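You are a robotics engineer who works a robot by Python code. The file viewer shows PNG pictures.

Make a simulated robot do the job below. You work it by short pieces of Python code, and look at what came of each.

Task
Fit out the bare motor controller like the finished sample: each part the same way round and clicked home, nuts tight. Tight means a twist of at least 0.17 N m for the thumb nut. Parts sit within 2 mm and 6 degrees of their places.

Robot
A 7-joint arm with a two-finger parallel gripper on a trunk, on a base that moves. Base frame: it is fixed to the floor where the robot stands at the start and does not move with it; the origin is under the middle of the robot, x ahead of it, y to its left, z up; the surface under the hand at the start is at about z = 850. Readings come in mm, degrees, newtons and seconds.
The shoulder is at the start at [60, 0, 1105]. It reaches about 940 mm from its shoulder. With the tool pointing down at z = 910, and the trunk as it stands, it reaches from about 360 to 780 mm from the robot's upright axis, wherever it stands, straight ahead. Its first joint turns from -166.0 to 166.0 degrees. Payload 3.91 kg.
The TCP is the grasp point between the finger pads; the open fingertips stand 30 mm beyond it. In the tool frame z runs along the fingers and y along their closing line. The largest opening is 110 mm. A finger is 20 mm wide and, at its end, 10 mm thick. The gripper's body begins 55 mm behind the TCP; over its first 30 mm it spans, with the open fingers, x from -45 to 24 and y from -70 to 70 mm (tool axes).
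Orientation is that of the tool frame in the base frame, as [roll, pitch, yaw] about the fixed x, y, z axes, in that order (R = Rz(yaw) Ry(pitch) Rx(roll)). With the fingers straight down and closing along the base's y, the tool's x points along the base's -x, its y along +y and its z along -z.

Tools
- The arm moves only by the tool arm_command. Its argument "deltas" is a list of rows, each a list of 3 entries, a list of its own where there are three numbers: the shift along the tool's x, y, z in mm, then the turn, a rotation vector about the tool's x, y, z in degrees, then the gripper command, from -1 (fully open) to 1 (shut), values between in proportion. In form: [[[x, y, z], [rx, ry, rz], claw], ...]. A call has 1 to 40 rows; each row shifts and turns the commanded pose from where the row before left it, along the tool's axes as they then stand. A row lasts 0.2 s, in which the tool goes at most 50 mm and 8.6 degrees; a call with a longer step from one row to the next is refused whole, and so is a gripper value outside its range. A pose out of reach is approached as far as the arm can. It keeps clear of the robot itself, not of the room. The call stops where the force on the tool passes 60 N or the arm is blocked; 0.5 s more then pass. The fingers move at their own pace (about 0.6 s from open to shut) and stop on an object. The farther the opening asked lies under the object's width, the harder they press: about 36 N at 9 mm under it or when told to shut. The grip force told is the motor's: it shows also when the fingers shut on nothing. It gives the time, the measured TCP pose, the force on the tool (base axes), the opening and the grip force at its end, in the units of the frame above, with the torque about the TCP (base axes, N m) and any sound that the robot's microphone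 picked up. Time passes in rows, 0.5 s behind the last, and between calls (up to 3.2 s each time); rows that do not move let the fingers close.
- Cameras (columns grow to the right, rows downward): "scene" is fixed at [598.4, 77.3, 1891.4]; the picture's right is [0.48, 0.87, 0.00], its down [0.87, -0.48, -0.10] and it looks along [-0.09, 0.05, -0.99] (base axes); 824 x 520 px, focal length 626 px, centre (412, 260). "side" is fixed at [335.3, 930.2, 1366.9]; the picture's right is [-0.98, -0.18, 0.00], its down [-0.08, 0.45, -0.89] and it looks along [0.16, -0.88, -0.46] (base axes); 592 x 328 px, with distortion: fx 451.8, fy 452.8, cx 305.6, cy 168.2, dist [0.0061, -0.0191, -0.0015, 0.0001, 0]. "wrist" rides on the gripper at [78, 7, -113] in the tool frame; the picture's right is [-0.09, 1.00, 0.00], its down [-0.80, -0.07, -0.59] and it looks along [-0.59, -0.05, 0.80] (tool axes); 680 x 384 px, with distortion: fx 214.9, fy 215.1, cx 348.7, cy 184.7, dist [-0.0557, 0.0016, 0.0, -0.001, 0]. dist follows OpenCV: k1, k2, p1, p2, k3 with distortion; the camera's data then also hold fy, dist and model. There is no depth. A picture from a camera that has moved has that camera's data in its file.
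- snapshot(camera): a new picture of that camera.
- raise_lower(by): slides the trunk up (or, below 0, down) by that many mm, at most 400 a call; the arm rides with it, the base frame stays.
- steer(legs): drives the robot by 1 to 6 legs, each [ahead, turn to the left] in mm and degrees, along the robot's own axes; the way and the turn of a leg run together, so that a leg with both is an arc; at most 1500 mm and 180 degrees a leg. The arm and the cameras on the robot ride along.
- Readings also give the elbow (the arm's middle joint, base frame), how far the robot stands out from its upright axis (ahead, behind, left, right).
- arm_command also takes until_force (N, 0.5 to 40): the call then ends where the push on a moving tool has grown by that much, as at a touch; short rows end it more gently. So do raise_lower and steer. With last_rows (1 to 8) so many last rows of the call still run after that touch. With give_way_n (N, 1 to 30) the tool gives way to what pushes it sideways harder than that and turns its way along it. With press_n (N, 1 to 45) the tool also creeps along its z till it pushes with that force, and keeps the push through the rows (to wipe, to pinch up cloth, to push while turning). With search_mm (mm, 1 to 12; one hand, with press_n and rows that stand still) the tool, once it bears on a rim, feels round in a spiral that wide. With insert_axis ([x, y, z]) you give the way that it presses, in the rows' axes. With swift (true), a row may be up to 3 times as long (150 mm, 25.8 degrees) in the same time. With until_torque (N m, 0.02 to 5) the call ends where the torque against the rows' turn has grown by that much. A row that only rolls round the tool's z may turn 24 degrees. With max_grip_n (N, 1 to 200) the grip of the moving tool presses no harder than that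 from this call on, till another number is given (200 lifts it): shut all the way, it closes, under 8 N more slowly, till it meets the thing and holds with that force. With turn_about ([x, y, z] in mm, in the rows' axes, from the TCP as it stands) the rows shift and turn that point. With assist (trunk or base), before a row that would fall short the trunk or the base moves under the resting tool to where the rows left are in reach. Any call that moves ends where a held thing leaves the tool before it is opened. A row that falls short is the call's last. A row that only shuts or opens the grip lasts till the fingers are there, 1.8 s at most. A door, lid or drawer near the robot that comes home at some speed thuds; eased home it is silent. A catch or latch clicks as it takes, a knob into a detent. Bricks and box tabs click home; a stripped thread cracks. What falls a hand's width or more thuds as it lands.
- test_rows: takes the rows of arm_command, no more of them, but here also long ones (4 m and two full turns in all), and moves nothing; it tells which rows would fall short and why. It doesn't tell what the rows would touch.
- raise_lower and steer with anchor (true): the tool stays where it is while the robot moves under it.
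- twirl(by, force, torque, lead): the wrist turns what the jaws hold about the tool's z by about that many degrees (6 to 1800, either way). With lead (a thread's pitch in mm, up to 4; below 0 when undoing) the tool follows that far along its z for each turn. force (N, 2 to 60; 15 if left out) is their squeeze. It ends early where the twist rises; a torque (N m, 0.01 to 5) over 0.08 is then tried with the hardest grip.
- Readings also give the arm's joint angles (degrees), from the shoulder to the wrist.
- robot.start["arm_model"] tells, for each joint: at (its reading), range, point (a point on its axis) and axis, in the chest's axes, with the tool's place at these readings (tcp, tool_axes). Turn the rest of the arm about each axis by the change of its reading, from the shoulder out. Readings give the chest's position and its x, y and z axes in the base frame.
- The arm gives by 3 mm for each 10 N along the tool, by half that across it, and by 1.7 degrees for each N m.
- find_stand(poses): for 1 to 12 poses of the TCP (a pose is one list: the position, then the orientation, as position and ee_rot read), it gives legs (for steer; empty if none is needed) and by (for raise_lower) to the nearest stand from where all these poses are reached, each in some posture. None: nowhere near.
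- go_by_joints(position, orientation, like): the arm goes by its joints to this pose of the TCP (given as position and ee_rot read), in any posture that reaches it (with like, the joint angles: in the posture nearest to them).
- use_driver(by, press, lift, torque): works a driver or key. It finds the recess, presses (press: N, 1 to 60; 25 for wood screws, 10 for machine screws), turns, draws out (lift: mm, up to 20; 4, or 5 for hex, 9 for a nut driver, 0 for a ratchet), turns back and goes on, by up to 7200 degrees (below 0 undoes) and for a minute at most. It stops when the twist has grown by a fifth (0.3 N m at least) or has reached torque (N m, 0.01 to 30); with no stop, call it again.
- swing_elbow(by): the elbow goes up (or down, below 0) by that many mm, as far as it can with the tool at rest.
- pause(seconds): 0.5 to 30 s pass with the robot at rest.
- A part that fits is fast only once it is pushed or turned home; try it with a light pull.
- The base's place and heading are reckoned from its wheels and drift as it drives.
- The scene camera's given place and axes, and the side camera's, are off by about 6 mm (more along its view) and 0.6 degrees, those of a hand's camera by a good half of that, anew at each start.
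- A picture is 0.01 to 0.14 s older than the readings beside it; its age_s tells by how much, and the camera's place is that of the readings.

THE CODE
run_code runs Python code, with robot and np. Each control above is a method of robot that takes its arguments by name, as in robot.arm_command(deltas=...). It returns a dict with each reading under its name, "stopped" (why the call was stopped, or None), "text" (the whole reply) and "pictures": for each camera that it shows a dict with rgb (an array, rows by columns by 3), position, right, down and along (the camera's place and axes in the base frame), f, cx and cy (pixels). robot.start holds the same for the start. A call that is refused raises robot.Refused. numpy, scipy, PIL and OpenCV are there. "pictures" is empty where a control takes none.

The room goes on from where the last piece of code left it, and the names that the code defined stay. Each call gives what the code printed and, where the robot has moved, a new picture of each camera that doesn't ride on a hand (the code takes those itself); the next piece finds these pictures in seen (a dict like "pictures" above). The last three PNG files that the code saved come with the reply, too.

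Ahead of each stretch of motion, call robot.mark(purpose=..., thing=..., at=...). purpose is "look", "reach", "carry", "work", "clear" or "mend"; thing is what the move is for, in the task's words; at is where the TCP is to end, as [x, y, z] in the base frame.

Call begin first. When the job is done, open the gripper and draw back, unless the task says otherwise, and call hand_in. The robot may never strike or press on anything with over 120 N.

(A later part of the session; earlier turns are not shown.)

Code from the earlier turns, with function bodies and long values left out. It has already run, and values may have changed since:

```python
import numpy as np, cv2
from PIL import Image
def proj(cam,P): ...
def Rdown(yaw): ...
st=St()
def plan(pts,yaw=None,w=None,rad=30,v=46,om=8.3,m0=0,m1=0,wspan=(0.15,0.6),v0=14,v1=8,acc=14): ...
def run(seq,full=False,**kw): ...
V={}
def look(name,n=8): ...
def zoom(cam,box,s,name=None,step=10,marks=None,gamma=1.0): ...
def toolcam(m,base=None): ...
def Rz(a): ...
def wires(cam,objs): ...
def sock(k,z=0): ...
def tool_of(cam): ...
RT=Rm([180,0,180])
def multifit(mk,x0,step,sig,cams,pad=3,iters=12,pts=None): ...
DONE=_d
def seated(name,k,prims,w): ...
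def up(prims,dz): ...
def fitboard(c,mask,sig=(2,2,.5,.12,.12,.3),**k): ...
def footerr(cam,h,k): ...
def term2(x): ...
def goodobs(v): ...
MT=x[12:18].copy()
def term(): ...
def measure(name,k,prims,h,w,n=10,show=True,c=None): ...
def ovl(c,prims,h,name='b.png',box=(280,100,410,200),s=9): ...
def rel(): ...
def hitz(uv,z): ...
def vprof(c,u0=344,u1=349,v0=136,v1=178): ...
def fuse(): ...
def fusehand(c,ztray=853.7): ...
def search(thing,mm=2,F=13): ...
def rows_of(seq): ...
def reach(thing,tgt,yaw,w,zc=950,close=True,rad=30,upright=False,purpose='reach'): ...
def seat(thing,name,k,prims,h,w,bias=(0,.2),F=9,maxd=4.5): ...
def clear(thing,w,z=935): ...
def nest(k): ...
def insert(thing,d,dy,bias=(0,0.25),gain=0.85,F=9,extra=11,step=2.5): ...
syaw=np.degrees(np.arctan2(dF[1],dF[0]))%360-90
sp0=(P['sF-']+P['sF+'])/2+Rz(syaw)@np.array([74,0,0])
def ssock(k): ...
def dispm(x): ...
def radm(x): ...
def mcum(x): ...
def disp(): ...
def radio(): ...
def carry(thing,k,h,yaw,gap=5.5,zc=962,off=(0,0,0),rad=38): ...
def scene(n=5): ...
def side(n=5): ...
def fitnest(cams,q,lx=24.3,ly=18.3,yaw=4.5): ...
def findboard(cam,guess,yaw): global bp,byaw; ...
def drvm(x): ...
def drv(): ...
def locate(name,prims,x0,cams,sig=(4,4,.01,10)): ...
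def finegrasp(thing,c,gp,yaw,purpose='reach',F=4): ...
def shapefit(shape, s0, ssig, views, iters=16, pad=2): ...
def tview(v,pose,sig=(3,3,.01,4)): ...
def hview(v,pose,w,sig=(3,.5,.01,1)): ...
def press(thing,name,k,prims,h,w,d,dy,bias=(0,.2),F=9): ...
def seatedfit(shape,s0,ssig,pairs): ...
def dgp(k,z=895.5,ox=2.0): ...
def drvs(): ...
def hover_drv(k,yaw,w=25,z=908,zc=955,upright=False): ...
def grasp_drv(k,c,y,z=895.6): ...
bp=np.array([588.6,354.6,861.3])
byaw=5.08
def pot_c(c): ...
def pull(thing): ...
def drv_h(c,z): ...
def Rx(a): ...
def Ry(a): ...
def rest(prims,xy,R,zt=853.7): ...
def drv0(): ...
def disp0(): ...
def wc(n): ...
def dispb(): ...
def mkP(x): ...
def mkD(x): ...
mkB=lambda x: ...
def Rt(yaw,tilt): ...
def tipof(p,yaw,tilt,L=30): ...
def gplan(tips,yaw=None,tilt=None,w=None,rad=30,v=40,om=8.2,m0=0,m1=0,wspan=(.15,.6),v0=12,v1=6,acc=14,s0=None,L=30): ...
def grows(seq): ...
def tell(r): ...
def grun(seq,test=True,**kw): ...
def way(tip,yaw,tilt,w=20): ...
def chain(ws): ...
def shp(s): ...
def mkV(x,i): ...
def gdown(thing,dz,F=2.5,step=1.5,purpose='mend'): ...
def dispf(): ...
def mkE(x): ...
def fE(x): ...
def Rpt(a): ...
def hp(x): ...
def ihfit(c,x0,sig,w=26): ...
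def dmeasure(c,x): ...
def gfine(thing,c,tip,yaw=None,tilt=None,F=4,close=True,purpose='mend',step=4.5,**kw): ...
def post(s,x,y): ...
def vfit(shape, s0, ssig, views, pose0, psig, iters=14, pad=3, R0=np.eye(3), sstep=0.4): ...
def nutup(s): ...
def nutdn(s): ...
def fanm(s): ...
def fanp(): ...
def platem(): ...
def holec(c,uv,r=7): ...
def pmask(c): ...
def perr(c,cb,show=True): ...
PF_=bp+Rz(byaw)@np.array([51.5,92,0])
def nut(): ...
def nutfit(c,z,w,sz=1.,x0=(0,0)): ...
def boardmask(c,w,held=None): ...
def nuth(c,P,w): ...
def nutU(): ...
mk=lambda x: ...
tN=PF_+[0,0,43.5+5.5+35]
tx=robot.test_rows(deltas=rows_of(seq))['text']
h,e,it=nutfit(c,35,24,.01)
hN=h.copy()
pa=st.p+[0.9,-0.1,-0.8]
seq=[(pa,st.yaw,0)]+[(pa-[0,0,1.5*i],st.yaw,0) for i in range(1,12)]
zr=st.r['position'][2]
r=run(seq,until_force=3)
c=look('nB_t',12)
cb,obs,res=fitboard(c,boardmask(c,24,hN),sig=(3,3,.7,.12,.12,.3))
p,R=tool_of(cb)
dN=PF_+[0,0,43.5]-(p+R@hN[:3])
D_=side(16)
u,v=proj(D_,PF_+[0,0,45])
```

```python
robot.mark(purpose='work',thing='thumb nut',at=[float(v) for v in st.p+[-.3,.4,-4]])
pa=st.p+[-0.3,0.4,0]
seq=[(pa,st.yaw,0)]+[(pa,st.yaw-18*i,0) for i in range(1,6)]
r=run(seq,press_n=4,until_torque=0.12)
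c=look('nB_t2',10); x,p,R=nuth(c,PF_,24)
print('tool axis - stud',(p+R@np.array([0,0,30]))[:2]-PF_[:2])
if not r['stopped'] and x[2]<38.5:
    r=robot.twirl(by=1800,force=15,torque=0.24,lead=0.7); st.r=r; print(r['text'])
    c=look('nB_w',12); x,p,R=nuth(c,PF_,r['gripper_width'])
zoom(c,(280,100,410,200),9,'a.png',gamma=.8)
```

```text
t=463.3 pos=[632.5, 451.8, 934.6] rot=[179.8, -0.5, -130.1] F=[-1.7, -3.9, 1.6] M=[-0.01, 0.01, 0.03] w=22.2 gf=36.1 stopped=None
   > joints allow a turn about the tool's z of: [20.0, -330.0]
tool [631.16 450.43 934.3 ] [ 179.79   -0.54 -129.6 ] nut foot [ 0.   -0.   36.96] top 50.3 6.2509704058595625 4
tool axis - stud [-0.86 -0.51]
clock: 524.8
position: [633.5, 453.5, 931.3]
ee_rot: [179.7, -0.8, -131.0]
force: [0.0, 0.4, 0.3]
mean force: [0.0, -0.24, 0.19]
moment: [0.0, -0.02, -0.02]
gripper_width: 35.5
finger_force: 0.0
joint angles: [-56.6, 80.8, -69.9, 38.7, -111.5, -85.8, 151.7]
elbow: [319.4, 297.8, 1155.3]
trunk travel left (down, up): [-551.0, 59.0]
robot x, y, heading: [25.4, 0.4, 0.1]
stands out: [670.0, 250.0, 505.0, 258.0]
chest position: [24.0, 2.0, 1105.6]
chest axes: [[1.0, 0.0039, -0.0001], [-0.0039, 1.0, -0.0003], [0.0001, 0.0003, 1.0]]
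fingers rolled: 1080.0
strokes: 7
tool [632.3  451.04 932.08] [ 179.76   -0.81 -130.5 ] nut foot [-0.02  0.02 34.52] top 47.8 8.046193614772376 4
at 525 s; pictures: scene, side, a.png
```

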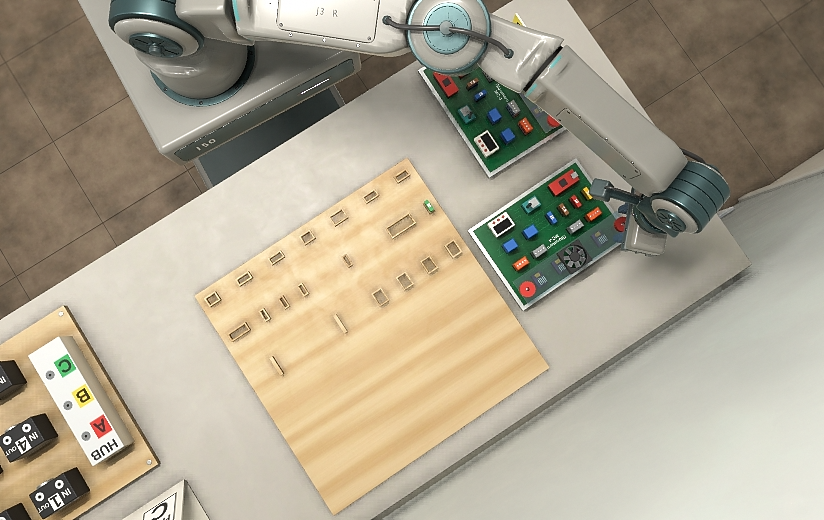

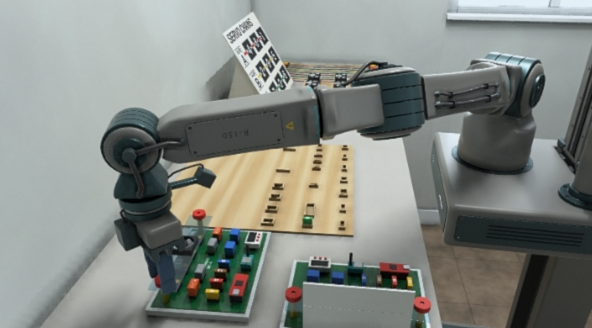

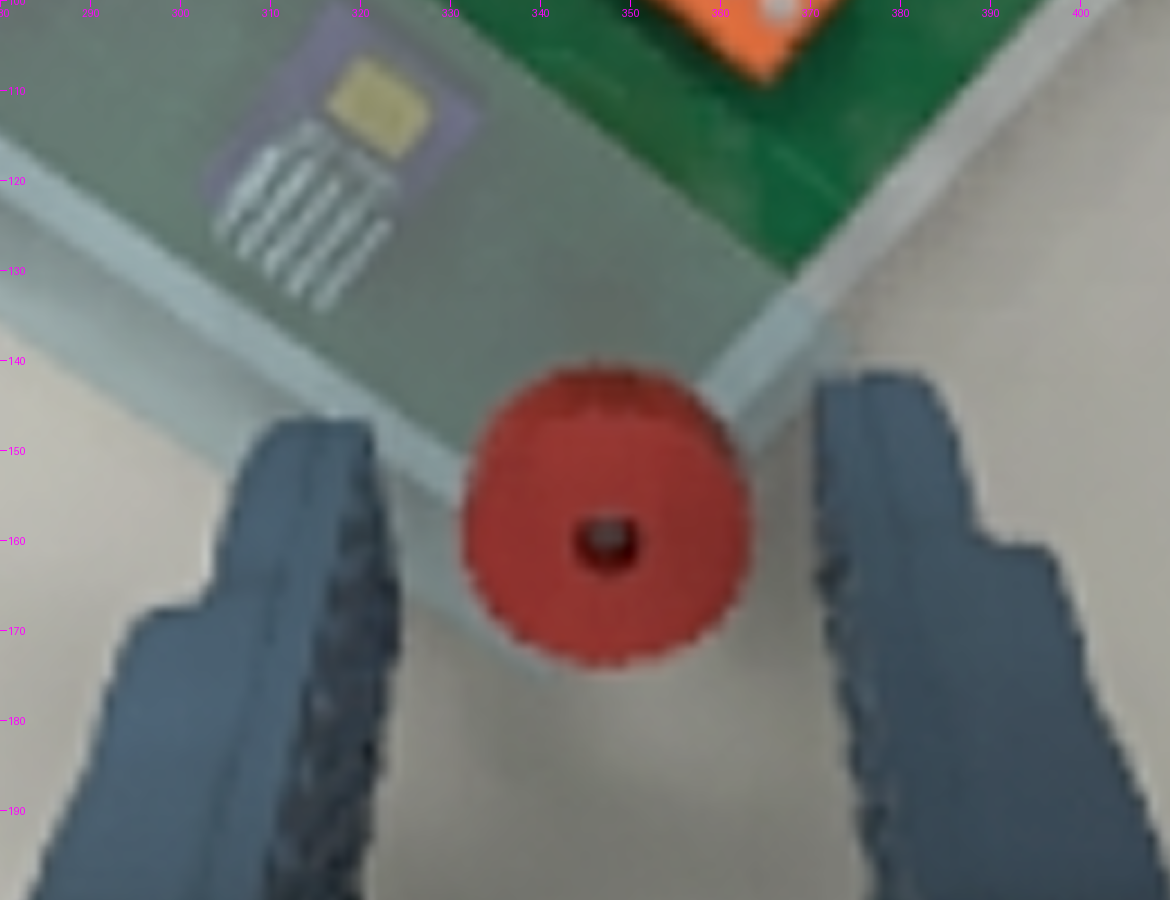

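```python
robot.mark(purpose='work',thing='thumb nut',at=[float(v) for v in np.array(st.r['position'])+[0,0,-1.3]])
r=robot.twirl(by=1080,force=15,torque=0.24,lead=0.7); st.r=r; print(r['text'])
c=look('nB_w2',12); x,p,R=nuth(c,PF_,r['gripper_width']); zoom(c,(280,100,410,200),9,'a.png',gamma=.8)
```

```text
clock: 568.4
position: [632.5, 453.0, 931.6]
ee_rot: [179.5, 0.1, -75.7]
force: [0.0, 0.1, -0.3]
mean force: [-0.19, -0.07, -0.12]
moment: [0.0, 0.02, -0.01]
gripper_width: 36.4
finger_force: 0.0
joint angles: [-56.7, 79.8, -67.1, 39.6, -114.0, -84.2, 96.3]
elbow: [325.4, 297.4, 1157.6]
trunk travel left (down, up): [-551.0, 59.0]
robot x, y, heading: [25.4, 0.4, 0.1]
stands out: [671.0, 250.0, 500.0, 258.0]
chest position: [24.0, 2.0, 1105.6]
chest axes: [[1.0, 0.0038, -0.0001], [-0.0038, 1.0, -0.0003], [0.0001, 0.0003, 1.0]]
fingers rolled: 483.0
strokes: 5
stopped: the twist at the wrist rose to the torque asked for
tool [632.26 451.14 930.98] [179.59   0.1  -75.56] nut foot [ 0.18  0.03 32.65] top 46.0 12.074173104594301 9
at 568 s; pictures: scene, side, a.png
```

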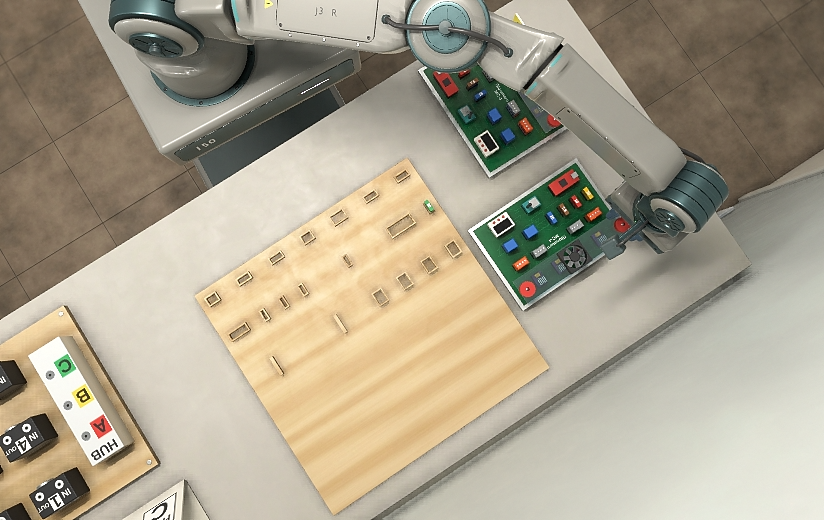

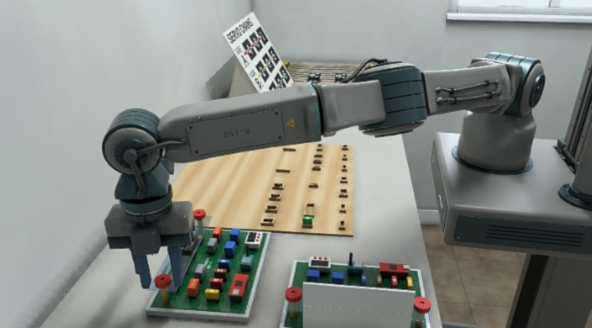

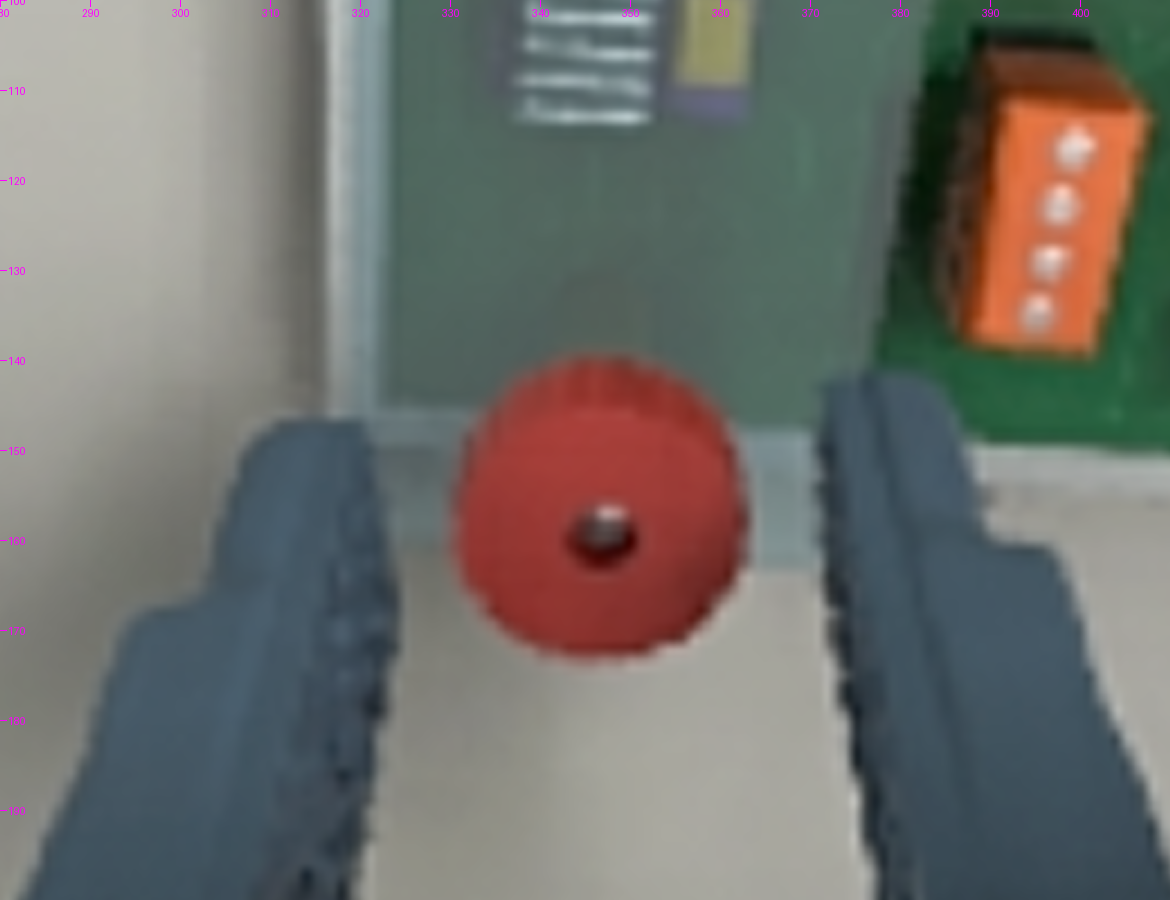

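```python
st.p=np.array([632.4,452.0,931.3]); st.yaw=284.4; st.w=36.4
robot.mark(purpose='clear',thing='thumb nut',at=[540.,120.,1040.])
seq=plan([[632,451,1010],[540,120,1040]],270,90,rad=45,v0=8,v1=8,m0=50,wspan=(.15,.6))
tx=robot.test_rows(deltas=rows_of(seq))['text']; assert 'every row' in tx,tx
r=run(seq); print(r['elbow'])
S13=scene(20); D13=side(20); c=look('end',12)
def boardview(cam,p,yaw,z,s=3.4):
    xs=np.arange(80,-85,-1/s); ys=np.arange(112,-112,-1/s); X,Y=np.meshgrid(xs,ys,indexing='ij')
    Q=np.stack([X,Y,np.full_like(X,z)],-1)@Rz(yaw).T+p; uv=proj(cam,Q).astype(np.float32)
    return cv2.remap(cam['rgb'],uv[...,0],uv[...,1],cv2.INTER_CUBIC)
Image.fromarray(np.hstack([boardview(S13,bp,byaw,18),boardview(S13,sp0,syaw,18)])).save('a.png')
Image.fromarray(c['rgb'][:260]).resize((1360,520),Image.BICUBIC).save('b.png')
zoom(D13,(135,190,445,328),4.8,'c.png',gamma=.85)
```

```text
t=571.2 pos=[538.6, 122.5, 1042.1] rot=[179.6, 0.0, -90.4] F=[0.9, -0.5, 0.9] M=[0.03, 0.02, -0.01] w=90.2 gf=0.1 stopped=None
   > joints allow a turn about the tool's z of: [120.0, -260.0]
[232.7, 274.9, 1325.2]
at 571 s; pictures: scene, side, a.png, b.png, c.png
```

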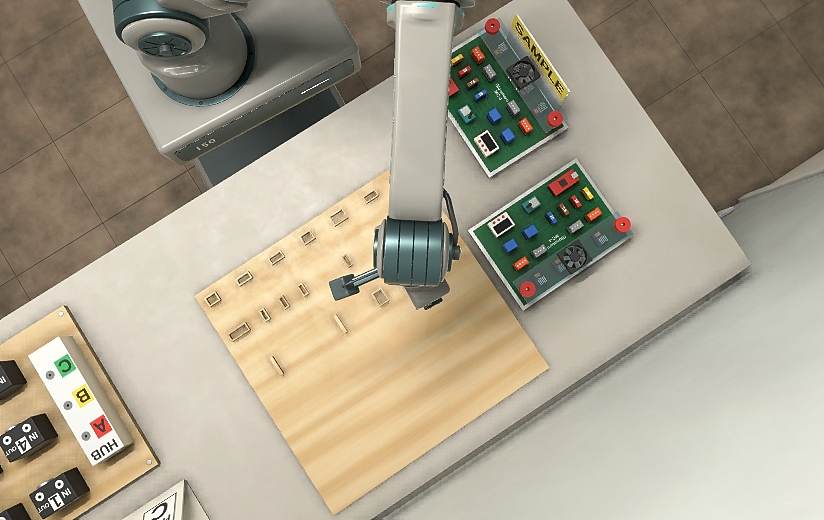

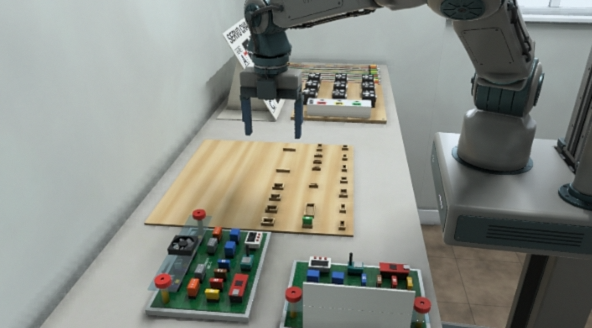

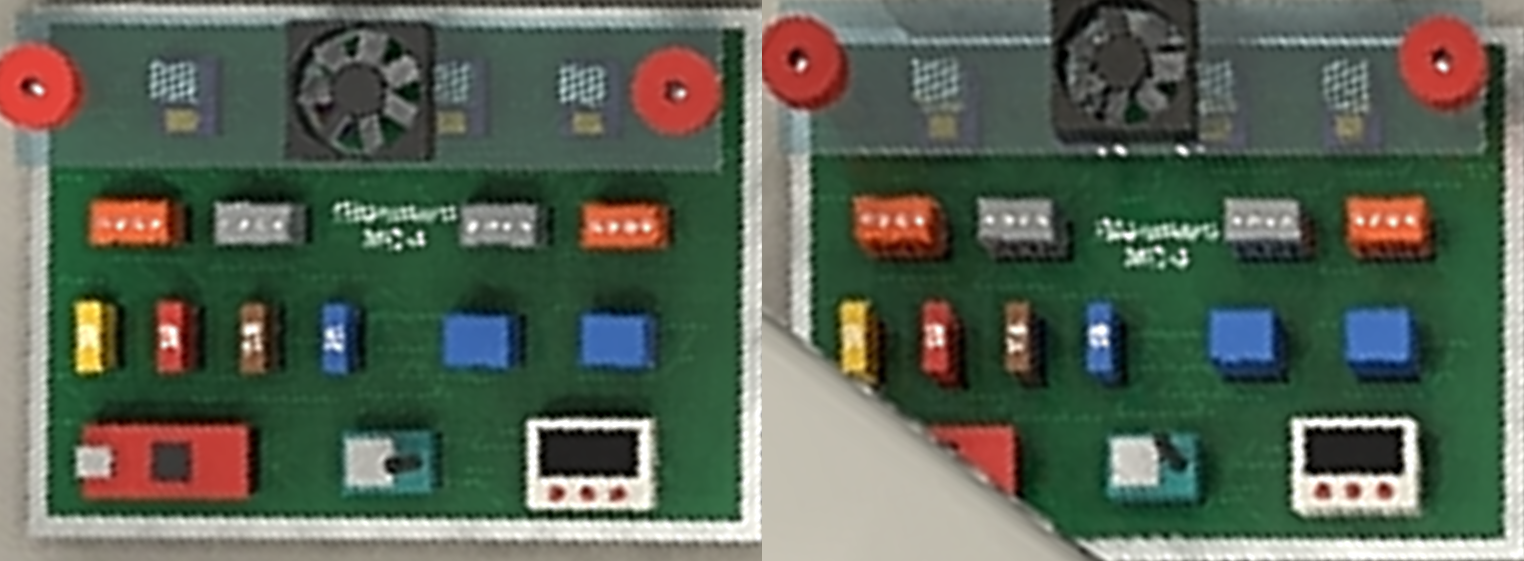

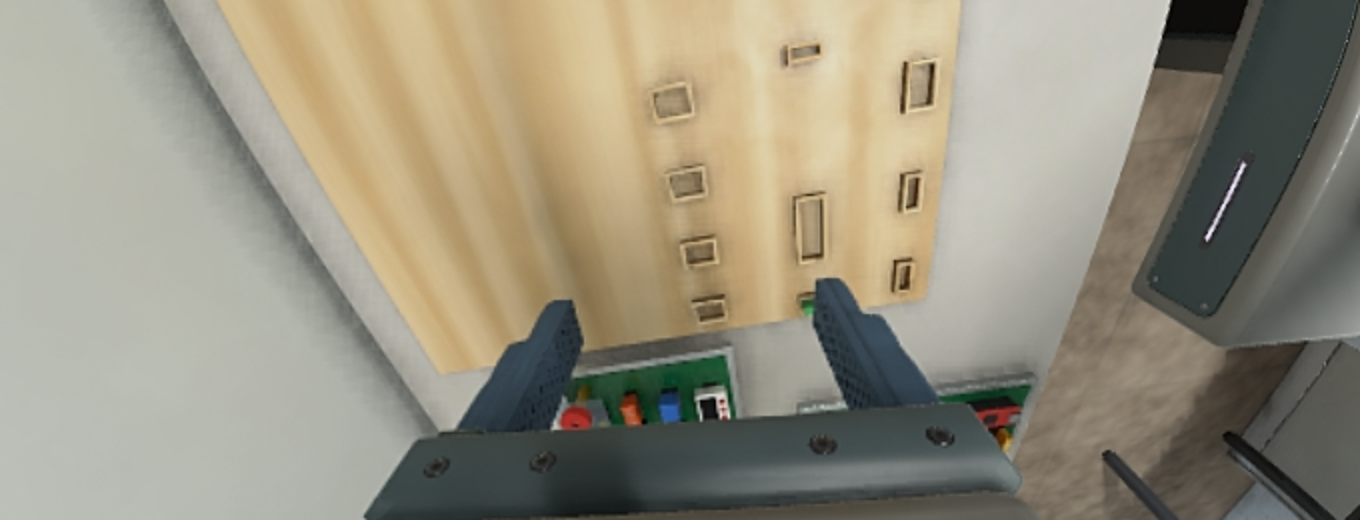

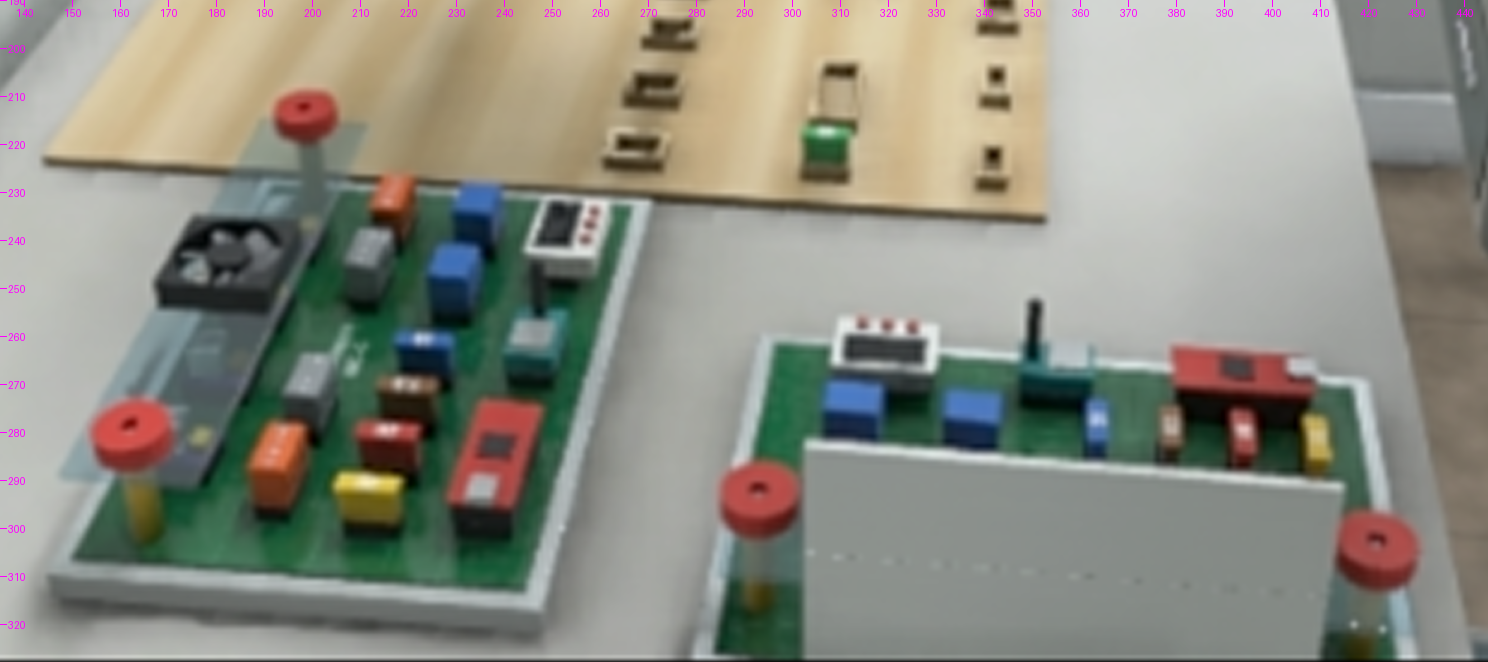

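```python
print([(l[2]['clock'],[t for t in l[2]['text'].split('\n') if t.startswith('heard')]) for l in st.log if 'heard' in l[2]['text']])
for k in ('disp','radio','mcu','rel1','rel2','f15','f75','f10','f20','to1','tg1','tg2','to2'):
    cams=[]
    for n_ in ('nB_s','nB_w2','nA_w2','fan_in'):
        cc=dict(V[n_]['cb']); cc['gw']=V[n_]['gw']+1.4; cams.append(cc)
    mk=lambda x:[(DONE[k],sock(k)+Rz(byaw)@np.array(x[:3]),Rz(byaw+x[3]))]
    x,e,it=multifit(mk,[0,0,0,0],[.3,.3,.4,1.5],[1.5,1.5,1.5,4],cams+[S13],pad=1,iters=6); print(k,x.round(1),len(it))
print('board moved %.0f mm'%np.hypot(bp[0]-620.8,bp[1]-362.7))
```

```text
[(15.5, ['heard: snap']), (28.5, ['heard: snap']), (40.9, ['heard: snap']), (53.1, ['heard: snap']), (55.7, ['heard: pop']), (65.6, ['heard: snap']), (75.0, ['heard: snap']), (86.2, ['heard: snap']), (101.4, ['heard: snap']), (114.4, ['heard: snap']), (125.5, ['heard: snap']), (141.8, ['heard: snap']), (186.0, ['heard: snap']), (203.2, ['heard: snap']), (217.8, ['heard: snap']), (232.5, ['heard: snap']), (248.8, ['heard: snap']), (278.0, ['heard: snap']), (303.4, ['heard: snap'])]
disp [-0.   0.   0.8 -0. ] 4
radio [0.1 0.  0.1 0.9] 4
mcu [ 0.2 -0.1  1.5  0. ] 3
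rel1 [ 0.2  0.1  0.3 -2.4] 4
rel2 [-0.3  0.  -0.1 -1. ] 4
f15 [ 0.3  0.  -0.2  0.3] 5
f75 [ 0.2  0.  -0.3  0.6] 4
f10 [ 0.5  0.1  0.4 -0.2] 4
f20 [ 0.2  0.1 -0.3  0.2] 4
to1 [-0.2  0.1  0.5  0. ] 4
tg1 [-0.4 -0.   0.5  0.1] 4
tg2 [-0.3 -0.3  0.2 -0.3] 4
to2 [-0.3 -0.1  0.1  0.2] 4
board moved 33 mm
at 571 s; pictures: none, as the robot has not moved
```

Request:
hand_in()

```text
Handed in.
```

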